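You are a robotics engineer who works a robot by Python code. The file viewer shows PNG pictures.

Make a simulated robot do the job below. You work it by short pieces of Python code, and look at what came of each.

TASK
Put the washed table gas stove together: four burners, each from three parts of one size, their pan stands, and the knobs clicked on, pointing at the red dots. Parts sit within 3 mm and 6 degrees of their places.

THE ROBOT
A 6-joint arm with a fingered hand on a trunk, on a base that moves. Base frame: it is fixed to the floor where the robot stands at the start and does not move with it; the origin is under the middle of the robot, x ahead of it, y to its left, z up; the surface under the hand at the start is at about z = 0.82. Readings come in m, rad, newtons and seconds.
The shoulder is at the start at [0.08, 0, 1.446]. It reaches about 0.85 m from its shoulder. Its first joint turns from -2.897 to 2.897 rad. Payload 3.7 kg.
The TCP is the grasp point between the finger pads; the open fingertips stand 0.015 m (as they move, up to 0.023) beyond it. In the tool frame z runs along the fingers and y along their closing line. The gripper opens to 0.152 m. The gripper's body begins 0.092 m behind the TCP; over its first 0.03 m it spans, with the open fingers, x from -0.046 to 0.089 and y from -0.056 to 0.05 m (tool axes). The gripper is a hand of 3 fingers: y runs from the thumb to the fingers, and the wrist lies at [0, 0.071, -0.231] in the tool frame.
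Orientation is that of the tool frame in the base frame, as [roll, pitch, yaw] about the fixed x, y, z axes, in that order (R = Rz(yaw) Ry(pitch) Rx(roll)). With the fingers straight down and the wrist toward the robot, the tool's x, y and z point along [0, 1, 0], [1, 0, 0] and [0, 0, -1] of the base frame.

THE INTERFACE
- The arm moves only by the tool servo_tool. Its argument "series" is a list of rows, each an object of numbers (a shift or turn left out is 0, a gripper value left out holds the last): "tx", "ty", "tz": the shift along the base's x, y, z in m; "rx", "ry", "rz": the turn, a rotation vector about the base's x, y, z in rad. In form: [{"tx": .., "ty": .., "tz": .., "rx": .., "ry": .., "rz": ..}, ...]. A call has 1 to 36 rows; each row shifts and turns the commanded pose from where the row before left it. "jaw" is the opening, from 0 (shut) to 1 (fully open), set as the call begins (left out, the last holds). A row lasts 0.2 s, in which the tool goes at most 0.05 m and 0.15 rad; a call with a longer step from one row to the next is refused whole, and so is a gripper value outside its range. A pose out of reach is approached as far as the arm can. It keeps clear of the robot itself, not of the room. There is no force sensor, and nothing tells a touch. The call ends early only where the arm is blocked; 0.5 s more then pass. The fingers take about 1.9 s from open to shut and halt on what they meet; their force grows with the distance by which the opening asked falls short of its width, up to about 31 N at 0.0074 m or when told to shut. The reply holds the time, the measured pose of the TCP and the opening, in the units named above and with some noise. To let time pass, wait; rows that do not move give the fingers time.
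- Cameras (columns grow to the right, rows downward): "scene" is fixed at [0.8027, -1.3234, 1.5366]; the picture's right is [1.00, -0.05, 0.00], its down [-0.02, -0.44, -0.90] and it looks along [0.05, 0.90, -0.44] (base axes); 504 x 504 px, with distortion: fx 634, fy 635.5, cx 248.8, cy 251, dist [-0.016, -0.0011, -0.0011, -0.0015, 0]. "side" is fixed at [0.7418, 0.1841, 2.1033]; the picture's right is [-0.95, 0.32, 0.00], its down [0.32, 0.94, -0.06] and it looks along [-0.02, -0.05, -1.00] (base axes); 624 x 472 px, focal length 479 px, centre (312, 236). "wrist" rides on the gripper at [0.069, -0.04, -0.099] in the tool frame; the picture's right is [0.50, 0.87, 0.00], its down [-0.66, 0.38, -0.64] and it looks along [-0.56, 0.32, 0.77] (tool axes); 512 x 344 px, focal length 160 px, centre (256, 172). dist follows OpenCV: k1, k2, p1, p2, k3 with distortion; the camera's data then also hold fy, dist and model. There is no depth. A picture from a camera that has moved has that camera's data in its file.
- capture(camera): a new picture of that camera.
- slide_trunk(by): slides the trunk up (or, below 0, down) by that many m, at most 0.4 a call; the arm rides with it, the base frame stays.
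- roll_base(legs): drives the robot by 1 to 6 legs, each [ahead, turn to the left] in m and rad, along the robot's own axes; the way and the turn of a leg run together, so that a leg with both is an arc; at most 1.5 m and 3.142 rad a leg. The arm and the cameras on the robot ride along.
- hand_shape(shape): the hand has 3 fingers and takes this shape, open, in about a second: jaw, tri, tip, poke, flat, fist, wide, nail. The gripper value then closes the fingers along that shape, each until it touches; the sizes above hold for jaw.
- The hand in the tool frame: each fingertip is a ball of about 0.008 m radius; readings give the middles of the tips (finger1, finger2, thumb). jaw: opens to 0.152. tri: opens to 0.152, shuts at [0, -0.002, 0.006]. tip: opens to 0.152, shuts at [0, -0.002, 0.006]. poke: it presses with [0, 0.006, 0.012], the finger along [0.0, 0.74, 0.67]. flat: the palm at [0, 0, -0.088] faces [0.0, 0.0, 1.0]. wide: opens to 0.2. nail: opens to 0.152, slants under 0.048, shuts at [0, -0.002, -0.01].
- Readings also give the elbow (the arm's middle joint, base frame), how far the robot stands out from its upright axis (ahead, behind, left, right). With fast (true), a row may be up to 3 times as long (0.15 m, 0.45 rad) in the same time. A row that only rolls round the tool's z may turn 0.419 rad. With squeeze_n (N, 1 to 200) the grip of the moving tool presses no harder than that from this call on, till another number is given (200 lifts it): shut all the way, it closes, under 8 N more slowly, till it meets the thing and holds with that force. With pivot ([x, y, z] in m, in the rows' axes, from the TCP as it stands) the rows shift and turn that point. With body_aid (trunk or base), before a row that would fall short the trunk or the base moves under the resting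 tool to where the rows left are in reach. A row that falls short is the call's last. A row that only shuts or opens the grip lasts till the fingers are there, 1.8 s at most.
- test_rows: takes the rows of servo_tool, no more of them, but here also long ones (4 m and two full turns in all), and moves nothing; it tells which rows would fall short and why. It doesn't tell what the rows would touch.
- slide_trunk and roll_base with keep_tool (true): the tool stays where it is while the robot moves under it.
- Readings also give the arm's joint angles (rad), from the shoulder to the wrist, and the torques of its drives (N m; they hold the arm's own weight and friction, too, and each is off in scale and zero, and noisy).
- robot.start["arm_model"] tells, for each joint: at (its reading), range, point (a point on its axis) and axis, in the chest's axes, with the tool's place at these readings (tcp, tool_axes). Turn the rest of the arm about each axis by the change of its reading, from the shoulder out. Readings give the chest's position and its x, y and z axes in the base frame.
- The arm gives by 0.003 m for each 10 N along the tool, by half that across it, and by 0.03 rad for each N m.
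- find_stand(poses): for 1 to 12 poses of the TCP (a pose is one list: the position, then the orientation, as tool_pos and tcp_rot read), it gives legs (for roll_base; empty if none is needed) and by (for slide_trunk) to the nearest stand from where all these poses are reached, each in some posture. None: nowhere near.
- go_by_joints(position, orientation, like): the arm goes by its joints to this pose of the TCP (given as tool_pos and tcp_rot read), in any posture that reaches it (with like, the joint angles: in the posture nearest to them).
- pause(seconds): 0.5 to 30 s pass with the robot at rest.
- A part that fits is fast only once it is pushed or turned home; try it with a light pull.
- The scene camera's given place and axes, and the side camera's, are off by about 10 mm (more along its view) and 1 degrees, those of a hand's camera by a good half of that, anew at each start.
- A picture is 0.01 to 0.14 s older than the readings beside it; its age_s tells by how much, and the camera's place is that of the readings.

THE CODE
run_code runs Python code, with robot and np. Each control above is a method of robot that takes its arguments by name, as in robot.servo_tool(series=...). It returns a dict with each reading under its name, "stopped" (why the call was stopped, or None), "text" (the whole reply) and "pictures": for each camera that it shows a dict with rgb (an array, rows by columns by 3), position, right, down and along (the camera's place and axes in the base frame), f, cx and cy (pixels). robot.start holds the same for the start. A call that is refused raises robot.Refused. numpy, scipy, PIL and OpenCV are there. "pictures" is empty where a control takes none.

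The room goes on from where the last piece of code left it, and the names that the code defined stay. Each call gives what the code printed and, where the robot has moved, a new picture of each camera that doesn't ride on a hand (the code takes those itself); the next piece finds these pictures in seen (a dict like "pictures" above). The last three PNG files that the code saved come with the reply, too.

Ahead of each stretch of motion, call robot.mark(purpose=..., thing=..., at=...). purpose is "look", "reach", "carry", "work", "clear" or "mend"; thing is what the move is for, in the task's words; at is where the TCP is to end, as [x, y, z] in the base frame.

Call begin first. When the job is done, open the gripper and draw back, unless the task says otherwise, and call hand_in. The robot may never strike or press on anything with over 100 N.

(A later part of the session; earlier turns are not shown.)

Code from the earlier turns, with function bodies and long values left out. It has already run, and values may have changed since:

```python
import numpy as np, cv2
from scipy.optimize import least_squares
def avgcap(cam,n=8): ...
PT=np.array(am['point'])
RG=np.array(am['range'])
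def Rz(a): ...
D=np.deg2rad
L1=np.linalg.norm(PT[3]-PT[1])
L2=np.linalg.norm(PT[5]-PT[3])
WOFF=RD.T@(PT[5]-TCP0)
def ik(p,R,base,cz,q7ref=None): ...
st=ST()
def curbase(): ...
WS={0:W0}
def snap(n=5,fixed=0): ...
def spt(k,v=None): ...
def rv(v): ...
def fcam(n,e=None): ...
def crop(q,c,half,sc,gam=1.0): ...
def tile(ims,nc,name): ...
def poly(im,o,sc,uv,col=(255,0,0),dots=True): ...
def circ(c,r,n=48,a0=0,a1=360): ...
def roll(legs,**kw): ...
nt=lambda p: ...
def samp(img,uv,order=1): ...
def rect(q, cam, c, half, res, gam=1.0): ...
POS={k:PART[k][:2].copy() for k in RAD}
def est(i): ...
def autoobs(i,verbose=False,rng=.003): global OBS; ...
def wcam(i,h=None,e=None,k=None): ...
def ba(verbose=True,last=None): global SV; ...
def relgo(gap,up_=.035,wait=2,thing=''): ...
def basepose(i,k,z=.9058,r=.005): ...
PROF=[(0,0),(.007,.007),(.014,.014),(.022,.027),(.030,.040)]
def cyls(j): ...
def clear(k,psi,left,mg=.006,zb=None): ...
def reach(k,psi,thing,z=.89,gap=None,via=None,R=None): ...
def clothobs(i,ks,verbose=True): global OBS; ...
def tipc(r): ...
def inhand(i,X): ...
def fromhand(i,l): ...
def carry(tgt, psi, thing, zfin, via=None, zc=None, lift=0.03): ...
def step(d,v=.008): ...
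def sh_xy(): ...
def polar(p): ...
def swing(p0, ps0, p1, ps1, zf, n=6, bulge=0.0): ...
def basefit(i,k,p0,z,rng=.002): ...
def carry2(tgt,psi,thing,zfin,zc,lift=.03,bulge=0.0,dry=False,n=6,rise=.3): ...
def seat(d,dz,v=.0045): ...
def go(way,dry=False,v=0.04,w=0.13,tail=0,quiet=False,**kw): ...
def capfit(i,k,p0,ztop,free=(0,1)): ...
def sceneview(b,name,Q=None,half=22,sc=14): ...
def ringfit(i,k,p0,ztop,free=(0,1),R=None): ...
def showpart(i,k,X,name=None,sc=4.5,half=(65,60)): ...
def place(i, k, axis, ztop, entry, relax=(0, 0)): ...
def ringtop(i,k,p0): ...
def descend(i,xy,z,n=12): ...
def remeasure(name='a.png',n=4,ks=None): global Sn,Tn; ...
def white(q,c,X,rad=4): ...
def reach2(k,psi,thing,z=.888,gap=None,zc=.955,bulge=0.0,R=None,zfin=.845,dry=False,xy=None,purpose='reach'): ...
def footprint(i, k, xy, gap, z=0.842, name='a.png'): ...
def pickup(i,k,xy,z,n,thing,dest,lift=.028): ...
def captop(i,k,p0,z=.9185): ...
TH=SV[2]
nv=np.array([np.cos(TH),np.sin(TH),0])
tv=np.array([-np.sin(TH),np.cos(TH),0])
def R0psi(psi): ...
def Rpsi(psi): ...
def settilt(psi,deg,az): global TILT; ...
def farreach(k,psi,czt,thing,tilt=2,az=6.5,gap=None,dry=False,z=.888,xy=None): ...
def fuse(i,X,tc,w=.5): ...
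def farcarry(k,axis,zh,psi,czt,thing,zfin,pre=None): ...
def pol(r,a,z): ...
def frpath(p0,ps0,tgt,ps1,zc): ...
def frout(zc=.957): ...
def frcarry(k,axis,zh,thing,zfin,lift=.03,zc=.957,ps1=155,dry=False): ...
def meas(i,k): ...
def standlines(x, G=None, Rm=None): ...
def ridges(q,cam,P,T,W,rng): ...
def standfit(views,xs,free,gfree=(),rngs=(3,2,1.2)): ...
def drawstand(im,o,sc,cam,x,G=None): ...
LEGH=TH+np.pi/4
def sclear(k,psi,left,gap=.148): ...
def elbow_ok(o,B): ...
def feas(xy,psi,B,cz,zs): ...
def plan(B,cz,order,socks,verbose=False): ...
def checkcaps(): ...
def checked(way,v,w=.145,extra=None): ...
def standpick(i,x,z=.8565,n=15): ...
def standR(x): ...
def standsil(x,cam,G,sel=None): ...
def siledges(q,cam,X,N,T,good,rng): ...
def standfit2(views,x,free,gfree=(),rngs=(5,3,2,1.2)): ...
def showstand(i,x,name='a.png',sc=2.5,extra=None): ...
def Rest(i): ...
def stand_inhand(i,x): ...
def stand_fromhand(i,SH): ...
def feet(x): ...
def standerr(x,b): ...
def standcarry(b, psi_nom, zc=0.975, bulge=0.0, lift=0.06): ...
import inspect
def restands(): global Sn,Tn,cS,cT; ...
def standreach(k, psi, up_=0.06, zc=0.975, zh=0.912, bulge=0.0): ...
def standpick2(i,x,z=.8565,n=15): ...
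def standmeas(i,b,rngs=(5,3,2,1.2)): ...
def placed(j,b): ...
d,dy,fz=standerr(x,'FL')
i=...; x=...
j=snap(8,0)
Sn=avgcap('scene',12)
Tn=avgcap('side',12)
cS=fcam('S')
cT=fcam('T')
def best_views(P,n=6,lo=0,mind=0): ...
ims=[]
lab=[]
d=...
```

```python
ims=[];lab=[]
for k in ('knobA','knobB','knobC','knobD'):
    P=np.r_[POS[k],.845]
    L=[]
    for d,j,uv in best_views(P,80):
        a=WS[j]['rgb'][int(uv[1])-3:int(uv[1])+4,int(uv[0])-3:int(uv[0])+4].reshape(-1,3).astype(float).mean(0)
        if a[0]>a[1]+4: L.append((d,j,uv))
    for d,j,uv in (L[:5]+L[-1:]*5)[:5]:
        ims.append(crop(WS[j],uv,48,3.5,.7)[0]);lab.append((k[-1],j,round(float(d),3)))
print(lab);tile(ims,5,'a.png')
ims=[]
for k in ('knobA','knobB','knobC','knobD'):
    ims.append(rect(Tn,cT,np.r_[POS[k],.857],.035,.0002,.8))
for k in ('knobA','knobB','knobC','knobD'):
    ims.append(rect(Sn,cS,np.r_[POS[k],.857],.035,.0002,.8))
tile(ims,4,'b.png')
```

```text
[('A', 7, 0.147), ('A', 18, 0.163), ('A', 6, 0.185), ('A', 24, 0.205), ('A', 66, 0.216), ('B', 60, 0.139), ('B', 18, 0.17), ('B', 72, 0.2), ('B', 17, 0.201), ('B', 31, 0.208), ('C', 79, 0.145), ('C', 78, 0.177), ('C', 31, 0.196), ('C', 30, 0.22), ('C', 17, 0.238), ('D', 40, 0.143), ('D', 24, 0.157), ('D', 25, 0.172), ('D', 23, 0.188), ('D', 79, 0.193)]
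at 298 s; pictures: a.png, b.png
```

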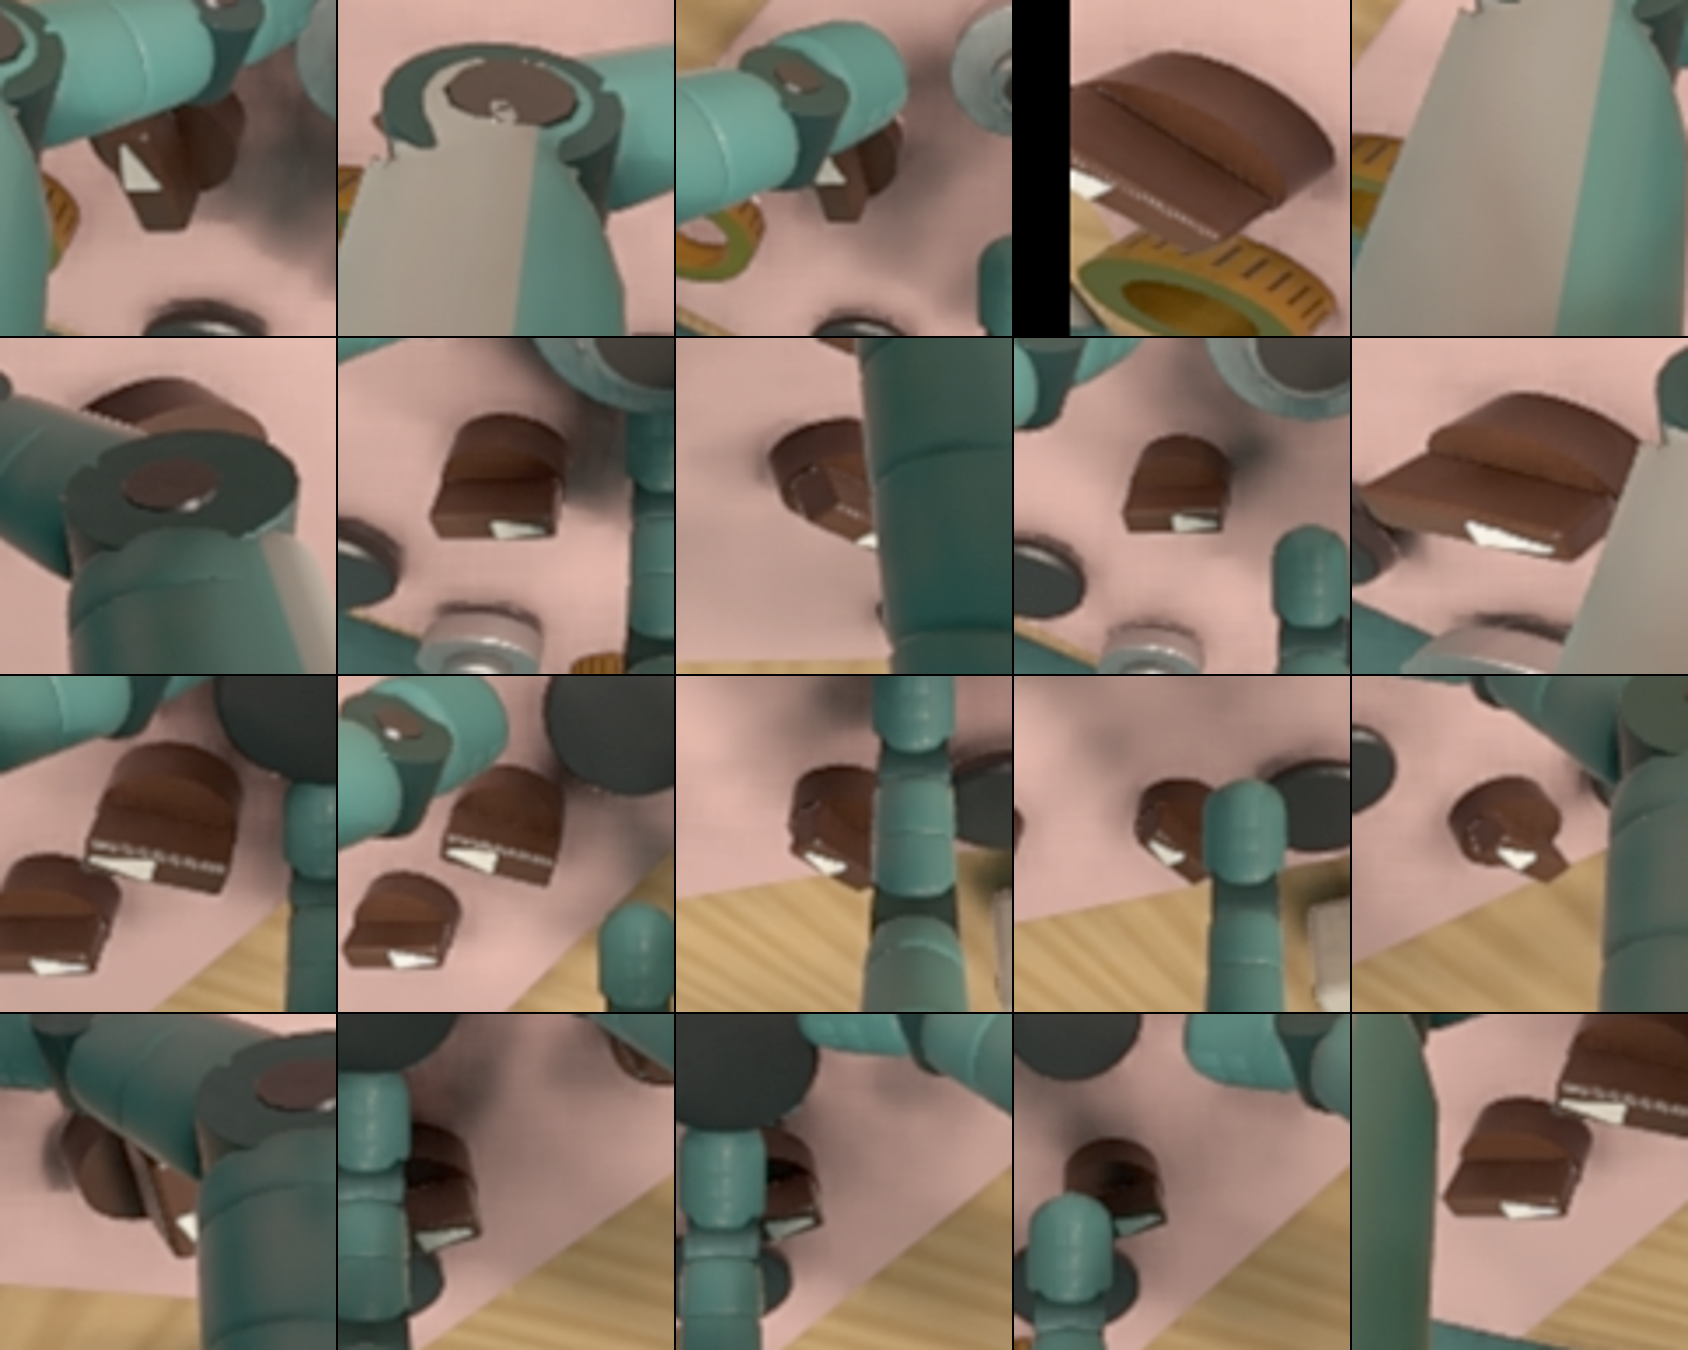

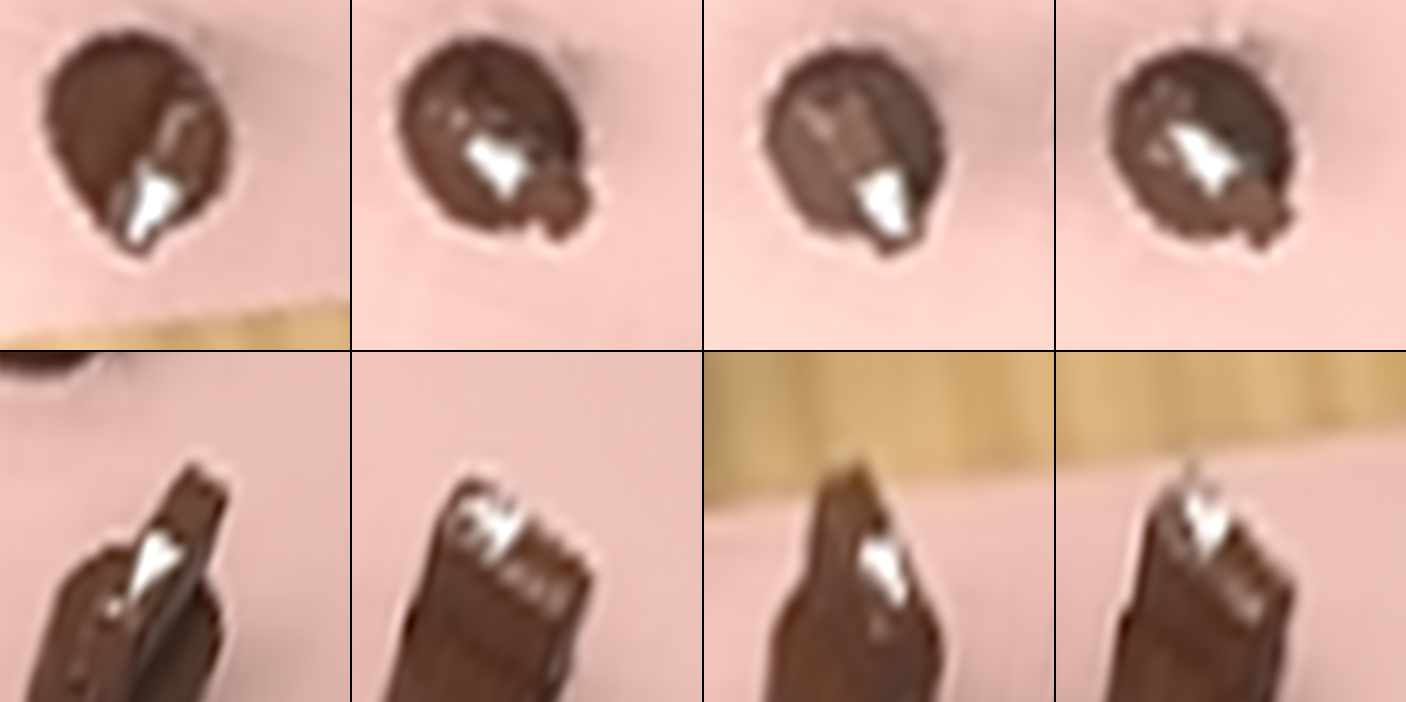

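```python
from scipy.spatial import ConvexHull
KG=dict(R=.018,hs=.013,a=.0178,b=.0045,H=.0295,u0=.002,u1=.0165,w=.004)
_ka=np.arange(48)*2*np.pi/48
def kverts(G):
    c=np.stack([np.cos(_ka),np.sin(_ka)],1)*G['R']
    cyl=np.r_[np.c_[c,np.zeros(48)],np.c_[c,np.full(48,G['hs'])]]
    box=np.array([[sx*G['a'],sy*G['b'],z] for sx in(1,-1) for sy in(1,-1) for z in(G['hs'],G['H'])])
    tr=np.array([[G['u1'],0,G['H']+.0002],[G['u0'],G['w'],G['H']+.0002],[G['u0'],-G['w'],G['H']+.0002]])
    return np.r_[cyl,box,tr]
def knobR(x): return rv(np.array([x[4],x[5],0]))@Rz(x[2])
def kworld(x,G): return kverts(G)@knobR(x).T+[x[0],x[1],x[3]]
def ksamples(x,G,cam,sp=1.5):
    V=kworld(x,G);U=cam.proj(V);parts=[np.arange(96),np.arange(96,104),np.arange(104,107)];Hs=[ConvexHull(U[p]) for p in parts];S=[]
    for k,(p,h) in enumerate(zip(parts,Hs)):
        vs=p[h.vertices];acc=0
        for a,b in zip(vs,np.roll(vs,-1)):
            d=U[b]-U[a];L=np.linalg.norm(d)
            if L<1e-6: continue
            n=np.array([d[1],-d[0]])/L
            if k==0: ts=np.arange((-acc)%sp,L,sp)/L;acc+=L
            else: m=int(max(0,L-1.5)/sp)+1;ts=.5+(np.arange(m)-(m-1)/2)*sp/L
            for t in ts:
                u=U[a]+t*d
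                if k<2 and (Hs[1-k].equations@np.r_[u,1]).max()<.8: continue
                S.append((a,b,t,n[0],n[1],k))
    return np.array(S)
def kedges(q,cam,x,G,rng):
    S=ksamples(x,G,cam);V=kworld(x,G);a,b=S[:,0].astype(int),S[:,1].astype(int);t=S[:,2:3];n=S[:,3:5];k=S[:,5]
    uv=cam.proj(V[a]*(1-t)+V[b]*t);ss=np.arange(-rng-1.5,rng+1.51,.1);A=samp(q['f32'],uv[:,None]+ss[None,:,None]*n[:,None],1)
    pr=A[...,1]*np.where(k==2,-1,1)[:,None];g=(pr[:,10:]-pr[:,:-10])[:,10:-10];s2=ss[15:-15];j=g.argmax(1);ar=np.arange(len(S));ins=A[ar,j+2];ou=A[ar,j+28]
    brown=lambda c:(c[:,0]>c[:,1]+2)&(c[:,1]<95)
    ok=np.where(k<2,brown(ins)&(ou[:,1]-ins[:,1]>25)&(ou[:,0]>=ou[:,1]-4),(ins[:,1]-ou[:,1]>30)&(ou[:,0]>ou[:,1]+2))&(j>0)&(j<len(s2)-1)
    Hh,Ww=q['f32'].shape[:2];ok&=(uv.min(1)>4)&(uv[:,0]<Ww-4)&(uv[:,1]<Hh-4)
    return a[ok],b[ok],t[ok],n[ok],(uv+s2[j][:,None]*n)[ok],k[ok]
def knobfit(items,free,gfree=(),rngs=(4,2.5,1.5,1.2),prior=None):
    # items: list of (x,[views]); 
    xs=[np.r_[x,np.zeros(6-len(x))] for x,_ in items];G=dict(KG);free=list(free);nf=len(free);x00=[x.copy() for x in xs]
    for rng in rngs:
        E=[[kedges(q,c,x,G,rng) for q,c in v] for x,(_,v) in zip(xs,items)]
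        def un(y):
            o=[x.copy() for x in xs]
            for j,x in enumerate(o): x[free]=y[j*nf:(j+1)*nf]
            g=dict(G);g.update(zip(gfree,map(float,y[len(xs)*nf:])));return o,g
        def f(y):
            o,g=un(y);r=[]
            for x,x0,(_,v),Ex in zip(o,x00,items,E):
                V=kworld(x,g);r+=[((c.proj(V[a]*(1-t)+V[b]*t)-e)*n).sum(1) for (q,c),(a,b,t,n,e,k) in zip(v,Ex) if len(a)]
                if prior is not None: r.append(((x-x0)/prior)[free]*.3)
            return np.concatenate(r)
        y0=np.r_[np.concatenate([x[free] for x in xs]),[G[k] for k in gfree]]
        sc=np.r_[np.tile(np.array([.001,.001,.05,.001,.05,.05])[free],len(xs)),[.001]*len(gfree)]
        o=least_squares(f,y0,loss='cauchy',f_scale=max(.35,rng/4),x_scale=sc);xs,G=un(o.x)
    return xs,G,float(np.median(np.abs(o.fun))),len(o.fun)
def showknob(q,cam,x,G=None,half=48,sc=5,extra=(),gam=.7):
    G=G or KG;S=ksamples(x,G,cam);V=kworld(x,G);t=S[:,2:3];im,o=crop(q,cam.proj(V.mean(0)),half,sc,gam)
    poly(im,o,sc,cam.proj(V[S[:,0].astype(int)]*(1-t)+V[S[:,1].astype(int)]*t),(255,0,0))
    top=kworld(x,G)[48:96];poly(im,o,sc,cam.proj(top),(0,128,255))
    for P in extra: poly(im,o,sc,cam.proj(P),(0,255,0))
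    return im
KH=dict(knobA=-112,knobB=142,knobC=-66,knobD=130)
its=[(np.r_[POS[k],D(KH[k]),.8275],[(WS[j],wcam(j))]) for k,j in (('knobB',18),('knobB',17),('knobB',31),('knobC',79),('knobC',78),('knobC',17),('knobD',79),('knobD',78),('knobA',7))]
xs,G,e,n=knobfit(its,(0,1,2),(),(6,4,2.5))
its=[(x_,v) for x_,(_,v) in zip(xs,its)]
xs,G,e,n=knobfit(its,(0,1,2),tuple(KG),(3,2,1.5,1.2))
print({k:round(v,4) for k,v in G.items()},e,n)
for x_ in xs: print(x_[:2],round(np.degrees(x_[2]),1))
tile([showknob(*v[0],x_,G,40,5) for x_,(_,v) in zip(xs,its)],3,'a.png')
```

```text
{'R': 0.0176, 'hs': 0.013, 'a': 0.0161, 'b': 0.0051, 'H': 0.0266, 'u0': 0.0002, 'u1': 0.018, 'w': 0.004} 0.20027323928667923 719
[ 1.0975 -0.3537] 143.7
[ 1.0983 -0.3532] 142.2
[ 1.0972 -0.3534] 142.0
[ 0.9742 -0.2407] -89.1
[ 0.9745 -0.2409] -64.2
[ 0.9759 -0.2405] -65.5
[ 1.0351 -0.2418] 131.0
[ 1.036 -0.242] 133.8
[ 1.1119 -0.4407] -122.5
at 298 s; pictures: a.png
```

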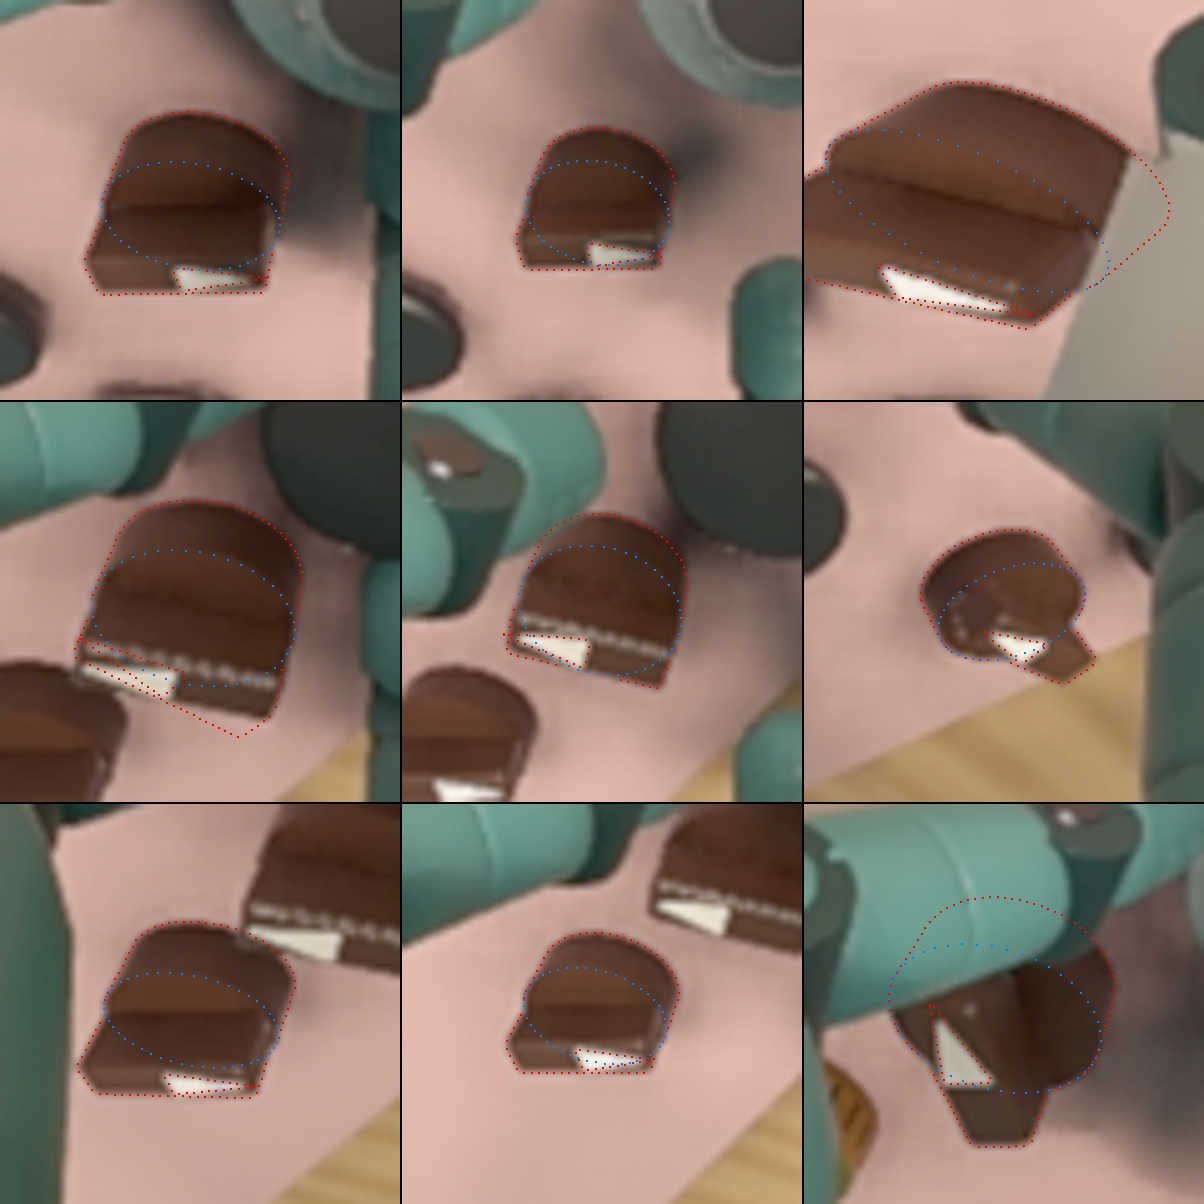

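```python
KG.update(R=.0178,hs=.0125,a=.0163,b=.0051,H=.0267,u0=.0003,u1=.0165,w=.004)
KH=dict(knobA=-119,knobB=142.5,knobC=-65,knobD=132)
xs,G,e,n=knobfit([(np.r_[POS[k],D(KH[k]),.8275],[(Sn,cS),(Tn,cT)]) for k in KH],(0,1,2),(),(1.5,1.2,1.2))
for x_ in xs: print(x_[:2],round(np.degrees(x_[2]),1),nt(np.r_[x_[:2],0]) if False else '')
print(RG.round(2).tolist(),L1,L2,WOFF,PT[1]);print({k:v for k,v in st.r.items() if k in('stands_out','reach_out','extent') or 'out' in k})
print(st.r['text'][-900:])
Bd=(.478,-.189,D(5.9))
def ranges(f,psis=np.arange(-180,180,3)):
    ok=np.array([f(p) for p in psis]);o=[];k0=None
    if ok.all(): return 'all'
    s=np.where(~ok)[0][0];ps=np.r_[psis[s:],psis[:s]+360];ok=np.r_[ok[s:],ok[:s],False]
    for j,v in enumerate(ok):
        if v and k0 is None: k0=j
        if not v and k0 is not None: o.append((int(ps[k0]),int(ps[j-1])));k0=None
    return o
def okpose(p,R,B,cz,m=.08,em=0,dm=.603):
    o=ik(p,R,B,cz);return o is not None and o['mar']>m and o['d']<dm and elbow_ok(o,B)>em and o['el'][2]>1.0
for k in KH:
    for cz in (1.24,1.28,1.32,1.36,1.40): print(k,cz,ranges(lambda ps:all(okpose(np.r_[POS[k],z],R0psi(ps),Bd,cz) for z in(.843,.88))))
for s in range(4):
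    for cz in (1.32,1.36,1.40,1.44,1.47): print('sp',s,cz,ranges(lambda ps:all(okpose(np.r_[spt('wa%d'%s)[:2],z],R0psi(ps),Bd,cz) for z in(.89,.93))))
```

```text
[ 1.1115 -0.4369] -122.0 
[ 1.096  -0.3525] 156.1 
[ 0.9738 -0.2399] -67.4 
[ 1.0345 -0.2417] 134.8 
[[-2.86, 2.86], [-1.15, 2.16], [0.0, 0.0], [0.03, 2.57], [-2.86, 2.86], [-2.01, 0.96], [-3.0, 3.0]] 0.34316716043351236 0.2640394099372289 [ 0.      0.0707 -0.2305] [0.0799 0.     0.0001]
{"joints allow a turn about the tool's z of": [0.524, -0.698], 'stands out': [0.38, 0.268, 0.304, 0.304]}
t: 298.0
tool_pos: [0.6361, 0.0931, 0.9711]
tcp_rot: [-3.142, 0.001, -2.486]
finger_gap: 0.1515
shape: jaw
fingertips: [[0.0736, 0.0414, 0.0061], [-0.0731, 0.0425, 0.0061], [0.0002, -0.0844, 0.0061]]
joint angles: [0.372, -0.182, 0.0, 2.168, -0.613, -1.614, -2.18]
joint torques: [-0.23, 3.83, -0.72, 4.26, -0.88, 0.3, 0.06]
elbow: [0.3409, 0.102, 1.1288]
joints allow a turn about the tool's z of: [0.524, -0.698]
trunk travel left (down, up): [-0.83, 0.01]
robot x, y, heading: [0.3012, 0.0618, 0.562]
stands out: [0.38, 0.268, 0.304, 0.304]
chest position: [0.3013, 0.0634, 1.4691]
chest axes: [[0.8452, 0.5344, 0.0], [-0.5344, 0.8452, 0.0], [0.0, 0.0, 1.0]]
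knobA 1.24 [(96, 141), (168, 213)]
knobA 1.28 [(108, 144), (168, 201)]
knobA 1.32 [(126, 144), (165, 183)]
knobA 1.36 []
knobA 1.4 []
knobB 1.24 [(66, 144), (180, 258)]
knobB 1.28 [(78, 150), (177, 249)]
knobB 1.32 [(90, 150), (174, 234)]
knobB 1.36 [(108, 150), (174, 219)]
knobB 1.4 [(132, 153), (171, 192)]
knobC 1.24 []
knobC 1.28 []
knobC 1.32 [(-138, -111), (93, 123)]
knobC 1.36 [(-174, -99), (84, 159)]
knobC 1.4 [(-177, -87), (72, 159)]
knobD 1.24 []
knobD 1.28 [(-123, -108), (93, 111)]
knobD 1.32 [(-174, -96), (81, 159)]
knobD 1.36 [(-174, -81), (66, 162)]
knobD 1.4 [(-177, -81), (66, 162)]
sp 0 1.32 []
sp 0 1.36 []
sp 0 1.4 []
sp 0 1.44 []
sp 0 1.47 []
sp 1 1.32 []
sp 1 1.36 []
sp 1 1.4 []
sp 1 1.44 [(-144, -81), (-69, -45)]
sp 1 1.47 [(-153, -81), (-69, -45), (0, 0)]
sp 2 1.32 []
sp 2 1.36 []
sp 2 1.4 [(-144, -90), (-69, -15)]
sp 2 1.44 [(-156, -90), (-69, -3)]
sp 2 1.47 [(-162, -87), (-69, 6)]
sp 3 1.32 []
sp 3 1.36 [(-138, -96), (-66, -21)]
sp 3 1.4 [(-153, -93), (-69, -9)]
sp 3 1.44 [(-162, -93), (-69, 3)]
sp 3 1.47 [(-171, -90), (-69, 9)]
at 298 s; pictures: none, as the robot has not moved
```

```python
KH=dict(knobA=-120.5,knobB=142.5,knobC=-65.5,knobD=133)
THd=np.degrees(TH)
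def marg(p,R,B,cz):
    o=ik(p,R,B,cz)
    if o is None: return -1,None
    return min(o['mar'],(.605-o['d'])*25,elbow_ok(o,B)*8+.1,(o['el'][2]-.99)*8),o
def bestcz(xy,psi,B,zs,czs):
    b=(-9,None,None)
    for cz in czs:
        m=[marg(np.r_[xy,z],R0psi(psi),B,cz) for z in zs];v=min(a for a,_ in m)
        if v>b[0]: b=(v,cz,m[0][1]['q'] if m[0][1] else None)
    return b
def pair(k,s,Bg,Bp,step=6):
    res={}
    for pg in np.arange(-180,180,step):
        g=bestcz(POS[k],pg,Bg,(.843,.87),np.arange(1.22,1.47,.02))
        if g[0]<.03: continue
        pp=pg+THd-KH[k];p=bestcz(spt('wa%d'%s)[:2],pp,Bp,(.895,.935),(1.36,1.40,1.44,1.47))
        if p[0]<.03: continue
        fam=('+' if g[2][6]<0 else '-')+('+' if p[2][6]<0 else '-');v=min(g[0],p[0])
        if fam not in res or v>res[fam][0]: res[fam]=(round(float(v),2),int(pg),round(float(g[1]),2),round(float(g[0]),2),int((pp+180)%360-180),float(p[1]),round(float(p[0]),2))
    return res
for k in KH:
    for s in (1,2,3): print(k,s,pair(k,s,Bd,Bd))
def after(B,leg):
    a,w=leg;h=B[2];ch=a if abs(w)<1e-6 else 2*a/w*np.sin(w/2)
    return (B[0]+ch*np.cos(h+w/2),B[1]+ch*np.sin(h+w/2),h+w)
for leg in ((-.16,0),(-.2,0),(-.25,0),(-.3,0),(-.16,.6),(-.2,.6),(-.2,-.6)):
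    Bb=after(Bd,leg);print(leg,'C1',pair('knobC',1,Bb,Bb),'C0',pair('knobC',0,Bb,Bb),'\n      deepC0',pair('knobC',0,Bd,Bb),'deepA0',pair('knobA',0,Bd,Bb))
```

```text
knobA 1 {'--': (0.23, -180, 1.28, 0.39, -53, 1.47, 0.23), '++': (0.27, 102, 1.22, 0.38, -131, 1.47, 0.27)}
knobA 2 {'--': (0.39, -156, 1.22, 0.49, -29, 1.47, 0.39), '++': (0.38, 108, 1.22, 0.53, -125, 1.47, 0.38)}
knobA 3 {'--': (0.56, -168, 1.24, 0.56, -41, 1.47, 0.58), '++': (0.55, 120, 1.24, 0.55, -113, 1.47, 0.56)}
knobB 1 {'+-': (0.23, 84, 1.26, 0.33, -52, 1.47, 0.23)}
knobB 2 {'+-': (0.4, 114, 1.32, 0.69, -22, 1.47, 0.4)}
knobB 3 {'+-': (0.55, 102, 1.3, 0.55, -34, 1.47, 0.55)}
knobC 1 {'-+': (0.23, -168, 1.46, 0.38, -96, 1.47, 0.23), '--': (0.23, -126, 1.46, 0.67, -54, 1.47, 0.23), '++': (0.27, 156, 1.46, 0.28, -132, 1.47, 0.27)}
knobC 2 {'-+': (0.34, -168, 1.46, 0.38, -96, 1.47, 0.34), '--': (0.39, -96, 1.46, 0.39, -24, 1.47, 0.41), '++': (0.38, 150, 1.46, 0.42, -138, 1.47, 0.38)}
knobC 3 {'-+': (0.23, -174, 1.46, 0.23, -102, 1.47, 0.36), '--': (0.56, -120, 1.46, 0.61, -48, 1.47, 0.56), '++': (0.42, 150, 1.46, 0.42, -138, 1.47, 0.43)}
knobD 1 {'+-': (0.22, 72, 1.38, 0.22, -54, 1.47, 0.23)}
knobD 2 {'+-': (0.4, 102, 1.42, 0.58, -24, 1.47, 0.4)}
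knobD 3 {'+-': (0.52, 96, 1.42, 0.52, -30, 1.47, 0.52)}
(-0.16, 0) C1 {'--': (0.05, -120, 1.26, 0.46, -48, 1.47, 0.05), '++': (0.23, 90, 1.22, 0.24, 161, 1.47, 0.23)} C0 {} 
      deepC0 {} deepA0 {}
(-0.2, 0) C1 {'--': (0.18, -138, 1.22, 0.42, -66, 1.47, 0.18)} C0 {'--': (0.04, -150, 1.24, 0.53, -78, 1.47, 0.04)} 
      deepC0 {'--': (0.04, -150, 1.46, 0.77, -78, 1.47, 0.04), '++': (0.07, 42, 1.44, 0.08, 113, 1.47, 0.07)} deepA0 {}
(-0.25, 0) C1 {} C0 {} 
      deepC0 {'--': (0.25, -168, 1.46, 0.38, -96, 1.47, 0.25), '++': (0.21, 60, 1.46, 0.25, 131, 1.44, 0.21), '+-': (0.08, 162, 1.46, 0.12, -126, 1.36, 0.08)} deepA0 {'+-': (0.23, 138, 1.3, 0.25, -95, 1.47, 0.23)}
(-0.3, 0) C1 {} C0 {} 
      deepC0 {'--': (0.26, -168, 1.46, 0.38, -96, 1.47, 0.26), '++': (0.38, 78, 1.46, 0.38, 149, 1.44, 0.4), '+-': (0.31, 150, 1.46, 0.42, -138, 1.44, 0.31)} deepA0 {'+-': (0.45, 120, 1.24, 0.55, -113, 1.47, 0.45)}
(-0.16, 0.6) C1 {'--': (0.04, -120, 1.26, 0.48, -48, 1.47, 0.04)} C0 {'--': (0.04, -150, 1.32, 0.59, -78, 1.47, 0.04)} 
      deepC0 {'--': (0.04, -150, 1.46, 0.77, -78, 1.47, 0.04)} deepA0 {}
(-0.2, 0.6) C1 {'--': (0.22, -138, 1.22, 0.45, -66, 1.47, 0.22)} C0 {'--': (0.15, -156, 1.26, 0.41, -84, 1.47, 0.15)} 
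      deepC0 {'--': (0.15, -156, 1.46, 0.65, -84, 1.47, 0.15), '++': (0.06, 42, 1.44, 0.08, 113, 1.47, 0.06)} deepA0 {'+-': (0.12, 144, 1.32, 0.13, -89, 1.47, 0.12)}
(-0.2, -0.6) C1 {'--': (0.22, -144, 1.22, 0.42, -72, 1.47, 0.22), '++': (0.23, 126, 1.22, 0.23, -162, 1.47, 0.31), '+-': (0.1, 156, 1.28, 0.29, -132, 1.4, 0.1)} C0 {'--': (0.06, -156, 1.24, 0.44, -84, 1.47, 0.06)} 
      deepC0 {'--': (0.06, -156, 1.46, 0.65, -84, 1.47, 0.06), '++': (0.2, 60, 1.46, 0.25, 131, 1.47, 0.2)} deepA0 {}
at 298 s; pictures: none, as the robot has not moved
```

```python
seenb=[]
for r in st.log:
    b=r.get('robot x, y, heading')
    if b and (not seenb or np.abs(np.array(b)-seenb[-1]).max()>.004): seenb.append(np.array(b))
print([ (np.round(b[:2]@nv[:2],3),np.round(b[:2]@tv[:2],3),round(np.degrees(b[2]-TH),1)) for b in seenb])
print(PROF,{b:np.round([spt(b)[:2]@nv[:2],spt(b)[:2]@tv[:2]],3) for b in('FL','FR')})
ims=[]
for s,k in ((0,69),(0,76),(0,81),(1,95),(2,21),(2,0),(3,21),(1,1)):
    c=wcam(k);P=spt('wa%d'%s);im,o=crop(WS[k],c.proj(P+[0,0,.008]),28,7,.8)
    poly(im,o,7,c.proj(circ(P,.009,30)),(0,255,0));poly(im,o,7,c.proj(circ(P,.003,16)),(0,255,0));poly(im,o,7,c.proj(circ(np.r_[P[:2],.896],.003,16)),(255,0,0));ims.append(im)
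tile(ims,4,'a.png')
# the column, seen from above
B,cz=curbase();im,o=crop(Tn,(470,140),(130,120),4,.7)
def bp(x,y,z): return np.array([B[0],B[1],0])+Rz(B[2])@np.array([x,y,z])
for z in (.24,.82):
    P=np.array([bp(x_,y_,z) for x_ in np.linspace(-.26,-.08,19) for y_ in(-.1,.1)]+[bp(-.08,y_,z) for y_ in np.linspace(-.1,.1,21)]);poly(im,o,4,cT.proj(P),(0,255,0) if z<.5 else (255,0,0))
poly(im,o,4,cT.proj(circ(bp(0,0,.24),.25,90)),(0,128,255));im.save('b.png')
```

```text
[(np.float64(0.001), np.float64(0.001), np.float64(-6.5)), (np.float64(0.002), np.float64(0.002), np.float64(-56.9)), (np.float64(0.271), np.float64(-0.241), np.float64(2.7)), (np.float64(0.453), np.float64(-0.242), np.float64(-0.6)), (np.float64(0.306), np.float64(0.027), np.float64(25.7))]
[(0, 0), (0.007, 0.007), (0.014, 0.014), (0.022, 0.027), (0.03, 0.04)] {'FL': array([0.64 , 0.021]), 'FR': array([ 0.64 , -0.179])}
at 298 s; pictures: a.png, b.png
```

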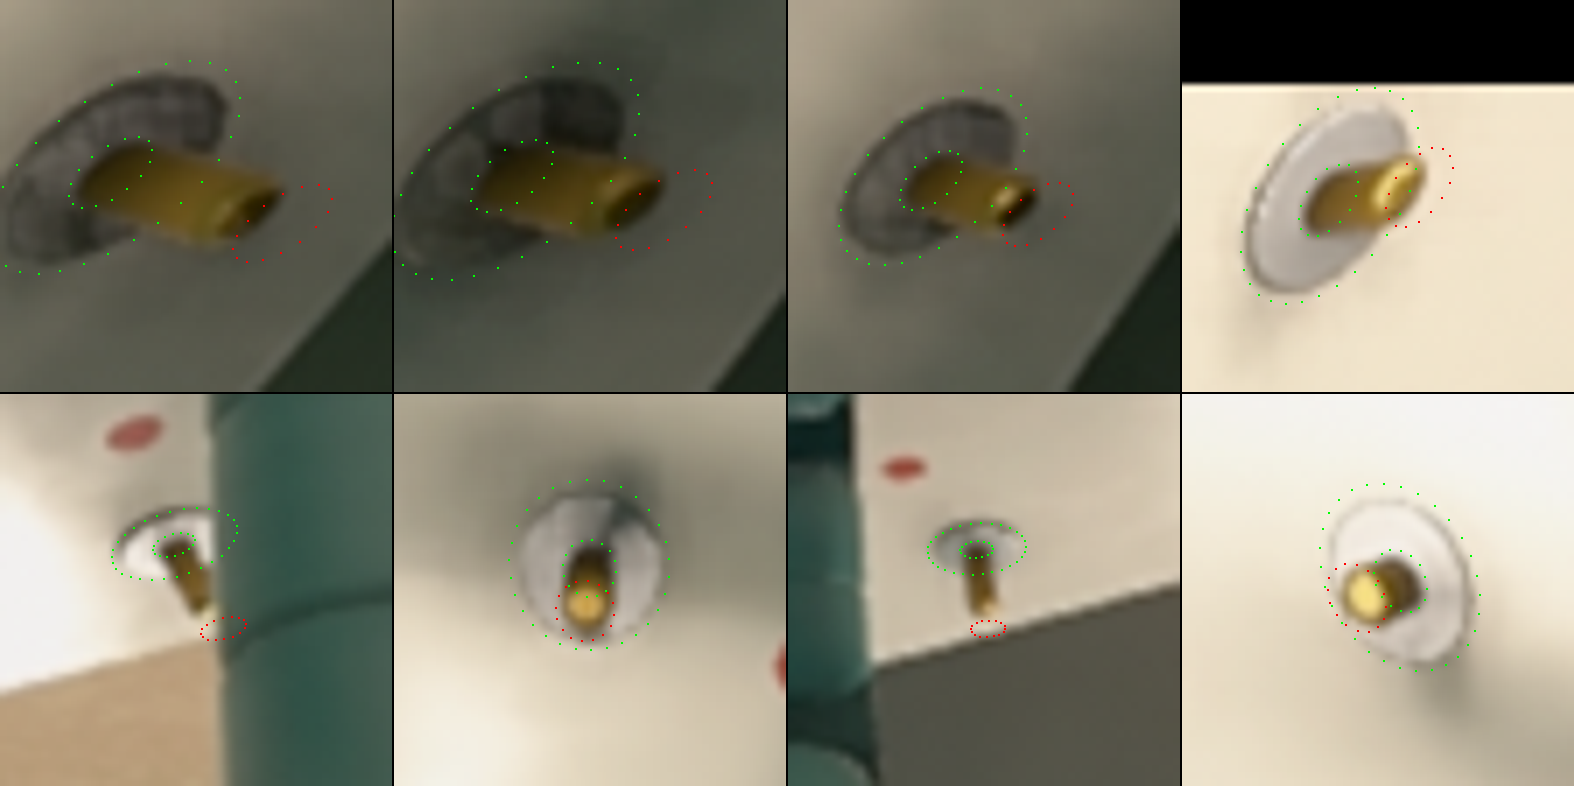

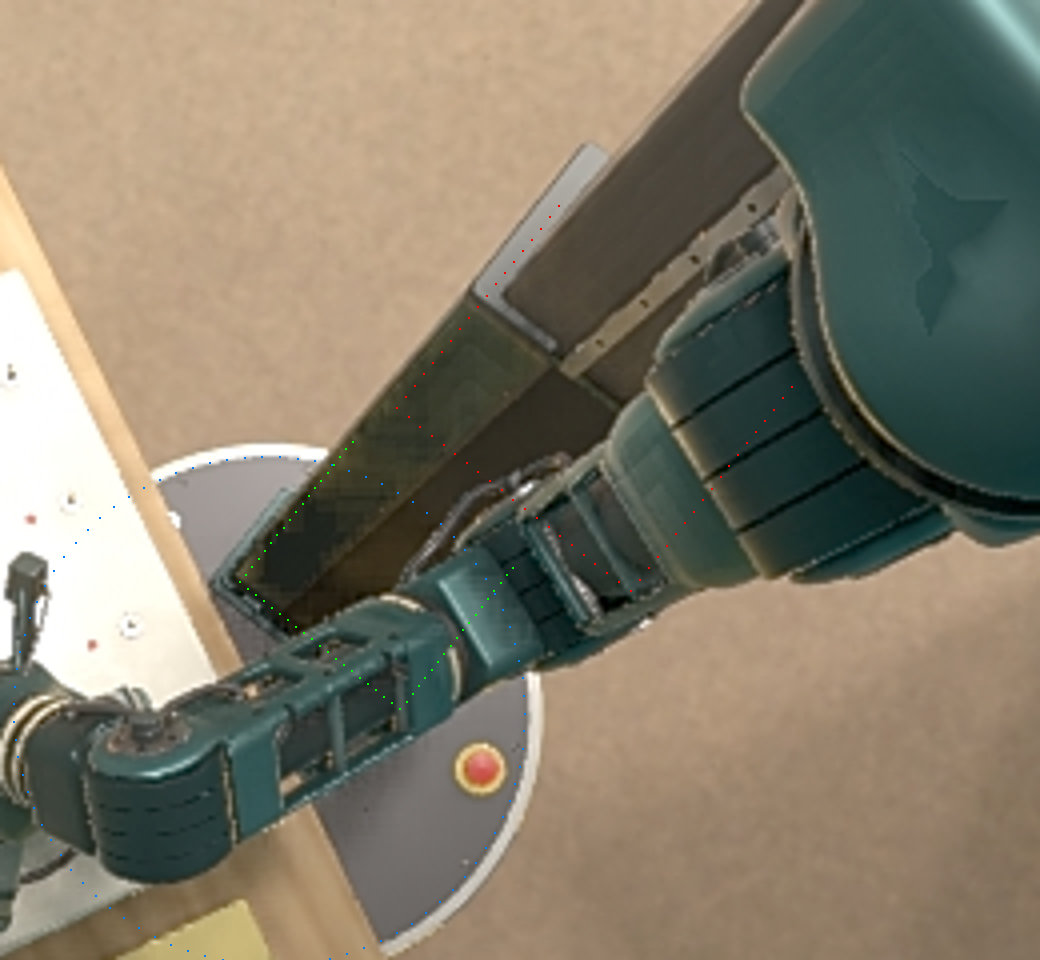

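```python
def pathclear(B,legs):
    cm=0;lm=9
    for leg in legs:
        for f in np.linspace(0,1,15):
            b=after(B,(leg[0]*f,leg[1]*f));R_=Rz(b[2])[:2,:2];C=np.array([[-.08,.105],[-.08,-.105],[-.24,.105],[-.24,-.105]])@R_.T+b[:2]
            cm=max(cm,(C@nv[:2]).max());n_,t_=np.array(b[:2])@nv[:2],np.array(b[:2])@tv[:2];lm=min(lm,np.hypot(max(.48-n_,0),t_+.57))
        B=after(B,leg)
    return B,cm,lm
B,cz=curbase();Bt=np.r_[.450*nv[:2]-.238*tv[:2],TH]
sol=[]
for a1 in np.arange(-.4,.01,.02):
  for w1 in np.arange(-2.0,-.3,.02):
    b=after(B,(a1,w1));d=Bt[:2]-b[:2];al=np.arctan2(d[1],d[0])-b[2];w2=2*al;L=np.linalg.norm(d);a2=L*al/np.sin(al)
    e=b[2]+w2-Bt[2]
    if abs(e)<.03:
        _,cm,lm=pathclear(B,[(a1,w1),(a2,w2)]);sol.append((round(a1,2),round(w1,2),round(a2,3),round(w2,3),round(cm,3),round(lm,3)))
for s_ in sol[::2]: print([float(v) for v in s_])
```

```text
at 298 s; pictures: none, as the robot has not moved
```

```python
sol=[]
for a1 in np.arange(-.6,.01,.02):
  for w1 in np.arange(-3.0,.5,.01):
    b=after(B,(a1,w1));d=Bt[:2]-b[:2];al=(np.arctan2(d[1],d[0])-b[2]+np.pi)%(2*np.pi)-np.pi;w2=2*al;L=np.linalg.norm(d);a2=L*al/np.sin(al)
    e=b[2]+w2-Bt[2]
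    if abs(e)<.012:
        _,cm,lm=pathclear(B,[(a1,w1),(a2,w2)]);sol.append((round(a1,2),round(w1,2),round(a2,3),round(w2,3),round(cm,3),round(lm,3)))
for s_ in sol[::4]: print([float(v) for v in s_])
print('three legs')
sol=[]
for a1 in np.arange(-.5,.01,.025):
 for w1 in np.arange(-1.2,.3,.1):
    b=after(B,(a1,w1));d=Bt[:2]-b[:2];ch=np.arctan2(d[1],d[0]);al=Bt[2]-ch;w2=2*al;wt=ch-al-b[2];a2=np.linalg.norm(d)*al/np.sin(al)
    legs=[(a1,w1),(0,wt),(a2,w2)];_,cm,lm=pathclear(B,legs)
    if cm<.378 and lm>.325: sol.append((abs(a1)+a2+.2*(abs(w1)+abs(wt)+abs(w2)),np.round(legs,3).tolist(),round(cm,3),round(lm,3)))
for s_ in sorted(sol)[:6]: print(s_)
```

```text
[-0.6, -1.84, 0.854, 1.401, 0.371, 0.333]
[-0.6, -1.8, 0.85, 1.349, 0.37, 0.333]
[-0.58, -1.87, 0.838, 1.431, 0.371, 0.333]
[-0.58, -1.83, 0.834, 1.378, 0.37, 0.333]
[-0.56, -1.89, 0.821, 1.448, 0.371, 0.333]
[-0.56, -1.85, 0.817, 1.394, 0.371, 0.333]
[-0.54, -1.91, 0.804, 1.464, 0.37, 0.333]
[-0.54, -1.87, 0.8, 1.411, 0.371, 0.333]
[-0.52, -1.93, 0.787, 1.481, 0.37, 0.333]
[-0.5, -1.99, 0.774, 1.551, 0.371, 0.333]
[-0.5, -1.95, 0.77, 1.497, 0.37, 0.333]
[-0.48, -2.01, 0.757, 1.568, 0.371, 0.333]
[-0.48, -1.97, 0.753, 1.513, 0.371, 0.333]
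[-0.46, -2.03, 0.74, 1.585, 0.37, 0.333]
[-0.46, -1.99, 0.736, 1.529, 0.371, 0.333]
[-0.44, -2.04, 0.722, 1.588, 0.37, 0.333]
[-0.42, -2.09, 0.708, 1.646, 0.371, 0.333]
[-0.42, -2.05, 0.704, 1.59, 0.371, 0.333]
[-0.4, -2.1, 0.69, 1.649, 0.37, 0.333]
[-0.38, -2.15, 0.677, 1.709, 0.371, 0.333]
[-0.38, -2.11, 0.672, 1.651, 0.371, 0.333]
[-0.36, -2.15, 0.657, 1.697, 0.371, 0.333]
[-0.34, -2.19, 0.643, 1.743, 0.37, 0.333]
[-0.32, -2.22, 0.627, 1.774, 0.37, 0.333]
[-0.3, -2.26, 0.613, 1.822, 0.371, 0.333]
[-0.3, -2.22, 0.608, 1.761, 0.371, 0.333]
[-0.28, -2.25, 0.592, 1.793, 0.371, 0.333]
[-0.26, -2.28, 0.577, 1.825, 0.371, 0.333]
[-0.24, -2.31, 0.561, 1.858, 0.37, 0.333]
[-0.22, -2.34, 0.546, 1.89, 0.37, 0.333]
[-0.2, -2.36, 0.529, 1.908, 0.37, 0.333]
[-0.18, -2.38, 0.512, 1.925, 0.386, 0.333]
[-0.16, -2.4, 0.496, 1.941, 0.402, 0.333]
[-0.12, -2.47, 0.467, 2.028, 0.44, 0.333]
[-0.1, -2.49, 0.45, 2.045, 0.455, 0.333]
[-0.08, -2.51, 0.433, 2.063, 0.47, 0.333]
[-0.06, -2.52, 0.416, 2.062, 0.482, 0.333]
[-0.02, -2.58, 0.385, 2.136, 0.513, 0.333]
three legs
(np.float64(1.0733457667802861), [[-0.25, 0.0], [0.0, -1.253], [0.412, 0.804]], np.float64(0.37), np.float64(0.333))
(np.float64(1.073740959146964), [[-0.225, 0.0], [0.0, -1.35], [0.398, 0.902]], np.float64(0.37), np.float64(0.333))
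(np.float64(1.0772676763924518), [[-0.275, 0.0], [0.0, -1.163], [0.427, 0.714]], np.float64(0.37), np.float64(0.333))
(np.float64(1.0788335894510572), [[-0.2, 0.0], [0.0, -1.456], [0.386, 1.008]], np.float64(0.37), np.float64(0.333))
(np.float64(1.0851301455972215), [[-0.3, 0.0], [0.0, -1.08], [0.443, 0.631]], np.float64(0.37), np.float64(0.333))
(np.float64(1.0862297626166355), [[-0.25, 0.1], [0.0, -1.312], [0.401, 0.764]], np.float64(0.37), np.float64(0.333))
at 298 s; pictures: none, as the robot has not moved
```

```python
robot.mark(purpose='reach',thing='knob',at=[float(POS['knobC'][0]),float(POS['knobC'][1]),.843])
roll([[-.25,0.0],[0.0,-1.253]])
b,_=curbase();d=Bt[:2]-b[:2];al=np.arctan2(d[1],d[0])-b[2];a2=np.linalg.norm(d)*al/np.sin(al);legs=[[float(a2),float(2*al)]]
e,cm,lm=pathclear(b,legs);print(legs,np.degrees(e[2]-TH),cm,lm)
if abs(e[2]-TH)<D(4) and cm<.38 and lm>.325: roll(legs)
b,_=curbase();print(np.array(b[:2])@nv[:2],np.array(b[:2])@tv[:2],np.degrees(b[2]-TH))
```

```text
t 302.8 stop None pos [ 0.2229 -0.3787  0.9717] psi 56.0 zax [ 0.0016 -0.003  -1.    ] gap 0.1515 base [0.0849, -0.0714, -0.683] cz 1.471
   q [0.374, -0.182, 0.0, 2.169, -0.611, -1.616, -2.183] tau [0.12, 3.19, -0.22, 4.68, -0.9, 0.31, 0.03]
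cmd est [ 0.219  -0.3771  0.9728] 55.95918989329901
[[0.41641992121041804, 0.7951739888805279]] -0.06669710029528582 0.37012228299622807 0.3333526661060325
t 305.9 stop None pos [ 0.7876 -0.3265  0.9718] psi 99.5 zax [ 0.0021 -0.0003 -1.    ] gap 0.1515 base [0.4807, -0.1947, 0.075] cz 1.47
   q [0.375, -0.182, 0.0, 2.169, -0.611, -1.616, -2.183] tau [0.23, 3.4, 0.16, 4.29, -0.86, 0.37, -0.01]
cmd est [ 0.7882 -0.3245  0.9728] 99.38939076421542
0.4555961734974078 -0.24781587256372403 -2.196609770815785
at 306 s; pictures: scene, side
```

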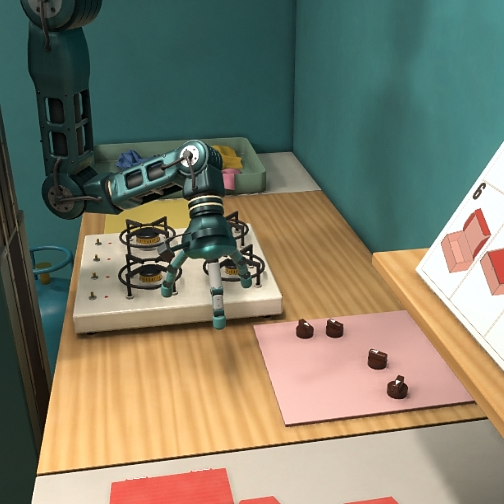

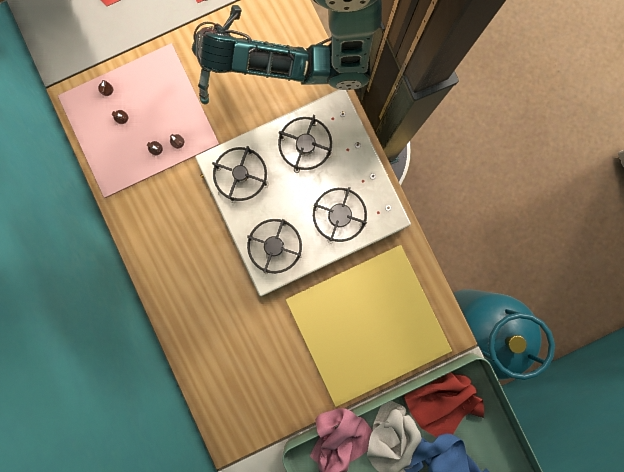

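```python
Bd,cz=curbase()
STP=[]
for b in('FL','FR','BL','BR'):
    c=spt(b)[:2];a=np.arange(0,360,4);STP+=[np.r_[c+.065*np.array([np.cos(D(v)),np.sin(D(v))]),.910] for v in a]
    for m in range(4):
        u=np.array([np.cos(LEGH+m*np.pi/2),np.sin(LEGH+m*np.pi/2)]);STP+=[np.r_[c+.066*u,z] for z in np.arange(.882,.934,.004)]+[np.r_[c+r_*u,.932] for r_ in np.arange(.022,.066,.004)]
STP=np.array(STP)
PR2=np.array(PROF+[(.036,.06),(.033,.085)]);_h=np.arange(0,.086,.004);_ro=np.interp(_h,PR2[:,1],PR2[:,0])
def fingers(p,psi,gap):
    return np.concatenate([np.c_[p[:2]+(gap/2+.008+_ro)[:,None]*np.array([np.cos(D(psi+a)),np.sin(D(psi+a))]),p[2]-.006+_h] for a in(180,60,-60)])
def standclear(s,psi,gap=.046):
    F=fingers(np.r_[spt('wa%d'%s)[:2],.895],psi,gap);return np.linalg.norm(F[:,None]-STP[None],axis=2).min()-.012-.004
def knobclear(k,psi,left,gap=.048):
    F=fingers(np.r_[POS[k],.842],psi,gap);c=1
    for j in left:
        if j!=k: c=min(c,np.linalg.norm(F[:,None]-kworld(np.r_[POS[j],D(KH[j]),.8275,0,0],KG)[None],axis=2).min()-.0105)
    return c
def table(k,s,Bg,Bp,left,pgs):
    for pg in pgs:
        g=bestcz(POS[k],pg,Bg,(.843,.87),np.arange(1.22,1.475,.01));pp=pg+THd-KH[k];p=bestcz(spt('wa%d'%s)[:2],pp,Bp,(.895,.935),(1.36,1.40,1.44,1.47))
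        g2=bestcz(POS[k],pg,Bg,(.843,.87),(1.47,))
        print(k[-1],s,'pg %d m %.2f cz %.2f (at1.47 %.2f) kc %.0f | pp %.0f m %.2f cz %.2f sc %.0f'%(pg,g[0],g[1] or 0,g2[0],knobclear(k,pg,left)*1000,pp,p[0],p[1] or 0,standclear(s,pp)*1000))
table('knobC',1,Bd,Bd,list(KH),range(132,163,6))
table('knobD',2,Bd,Bd,['knobA','knobB'],range(78,121,10))
table('knobB',3,Bd,Bd,['knobA'],range(90,131,10))
for s_ in (.3,.36,.42): table('knobA',0,Bd,after(Bd,(-s_,0)),[],(-186,-178,-170))
```

```text
C 1 pg 132 m 0.85 cz 1.47 (at1.47 0.85) kc 17 | pp 204 m 0.05 cz 1.47 sc 16
C 1 pg 138 m 0.73 cz 1.47 (at1.47 0.73) kc 13 | pp 210 m 0.12 cz 1.47 sc 22
C 1 pg 144 m 0.60 cz 1.47 (at1.47 0.60) kc 9 | pp 216 m 0.18 cz 1.47 sc 29
C 1 pg 150 m 0.46 cz 1.47 (at1.47 0.46) kc 5 | pp 222 m 0.26 cz 1.47 sc 35
C 1 pg 156 m 0.32 cz 1.47 (at1.47 0.32) kc 1 | pp 228 m 0.28 cz 1.47 sc 32
C 1 pg 162 m 0.16 cz 1.47 (at1.47 0.16) kc -2 | pp 234 m 0.27 cz 1.47 sc 27
D 2 pg 78 m 0.31 cz 1.40 (at1.47 -1.00) kc 66 | pp -49 m 0.37 cz 1.47 sc -2
D 2 pg 88 m 0.42 cz 1.41 (at1.47 -1.00) kc 57 | pp -39 m 0.39 cz 1.47 sc 2
D 2 pg 98 m 0.53 cz 1.42 (at1.47 -1.00) kc 49 | pp -29 m 0.41 cz 1.47 sc 2
D 2 pg 108 m 0.65 cz 1.43 (at1.47 0.07) kc 44 | pp -19 m 0.37 cz 1.47 sc 3
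D 2 pg 118 m 0.77 cz 1.44 (at1.47 0.28) kc 42 | pp -9 m 0.25 cz 1.47 sc 7
B 3 pg 90 m 0.42 cz 1.29 (at1.47 -1.00) kc 15 | pp -46 m 0.59 cz 1.47 sc -2
B 3 pg 100 m 0.54 cz 1.31 (at1.47 -1.00) kc 10 | pp -36 m 0.58 cz 1.47 sc 2
B 3 pg 110 m 0.64 cz 1.32 (at1.47 -1.00) kc 10 | pp -26 m 0.47 cz 1.47 sc 11
B 3 pg 120 m 0.74 cz 1.33 (at1.47 -1.00) kc 15 | pp -16 m 0.36 cz 1.47 sc 22
B 3 pg 130 m 0.61 cz 1.36 (at1.47 -1.00) kc 23 | pp -6 m 0.26 cz 1.47 sc 28
A 0 pg -186 m 0.29 cz 1.32 (at1.47 -1.00) kc 1000 | pp -59 m -0.12 cz 1.47 sc -1
A 0 pg -178 m 0.43 cz 1.30 (at1.47 -1.00) kc 1000 | pp -51 m -0.19 cz 1.47 sc -2
A 0 pg -170 m 0.56 cz 1.27 (at1.47 -1.00) kc 1000 | pp -43 m -0.25 cz 1.47 sc -4
A 0 pg -186 m 0.29 cz 1.32 (at1.47 -1.00) kc 1000 | pp -59 m -0.07 cz 1.47 sc -1
A 0 pg -178 m 0.43 cz 1.30 (at1.47 -1.00) kc 1000 | pp -51 m -0.13 cz 1.47 sc -2
A 0 pg -170 m 0.56 cz 1.27 (at1.47 -1.00) kc 1000 | pp -43 m -0.20 cz 1.47 sc -4
A 0 pg -186 m 0.29 cz 1.32 (at1.47 -1.00) kc 1000 | pp -59 m 0.02 cz 1.47 sc -1
A 0 pg -178 m 0.43 cz 1.30 (at1.47 -1.00) kc 1000 | pp -51 m -0.04 cz 1.47 sc -2
A 0 pg -170 m 0.56 cz 1.27 (at1.47 -1.00) kc 1000 | pp -43 m -0.10 cz 1.47 sc -4
at 306 s; pictures: none, as the robot has not moved
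```

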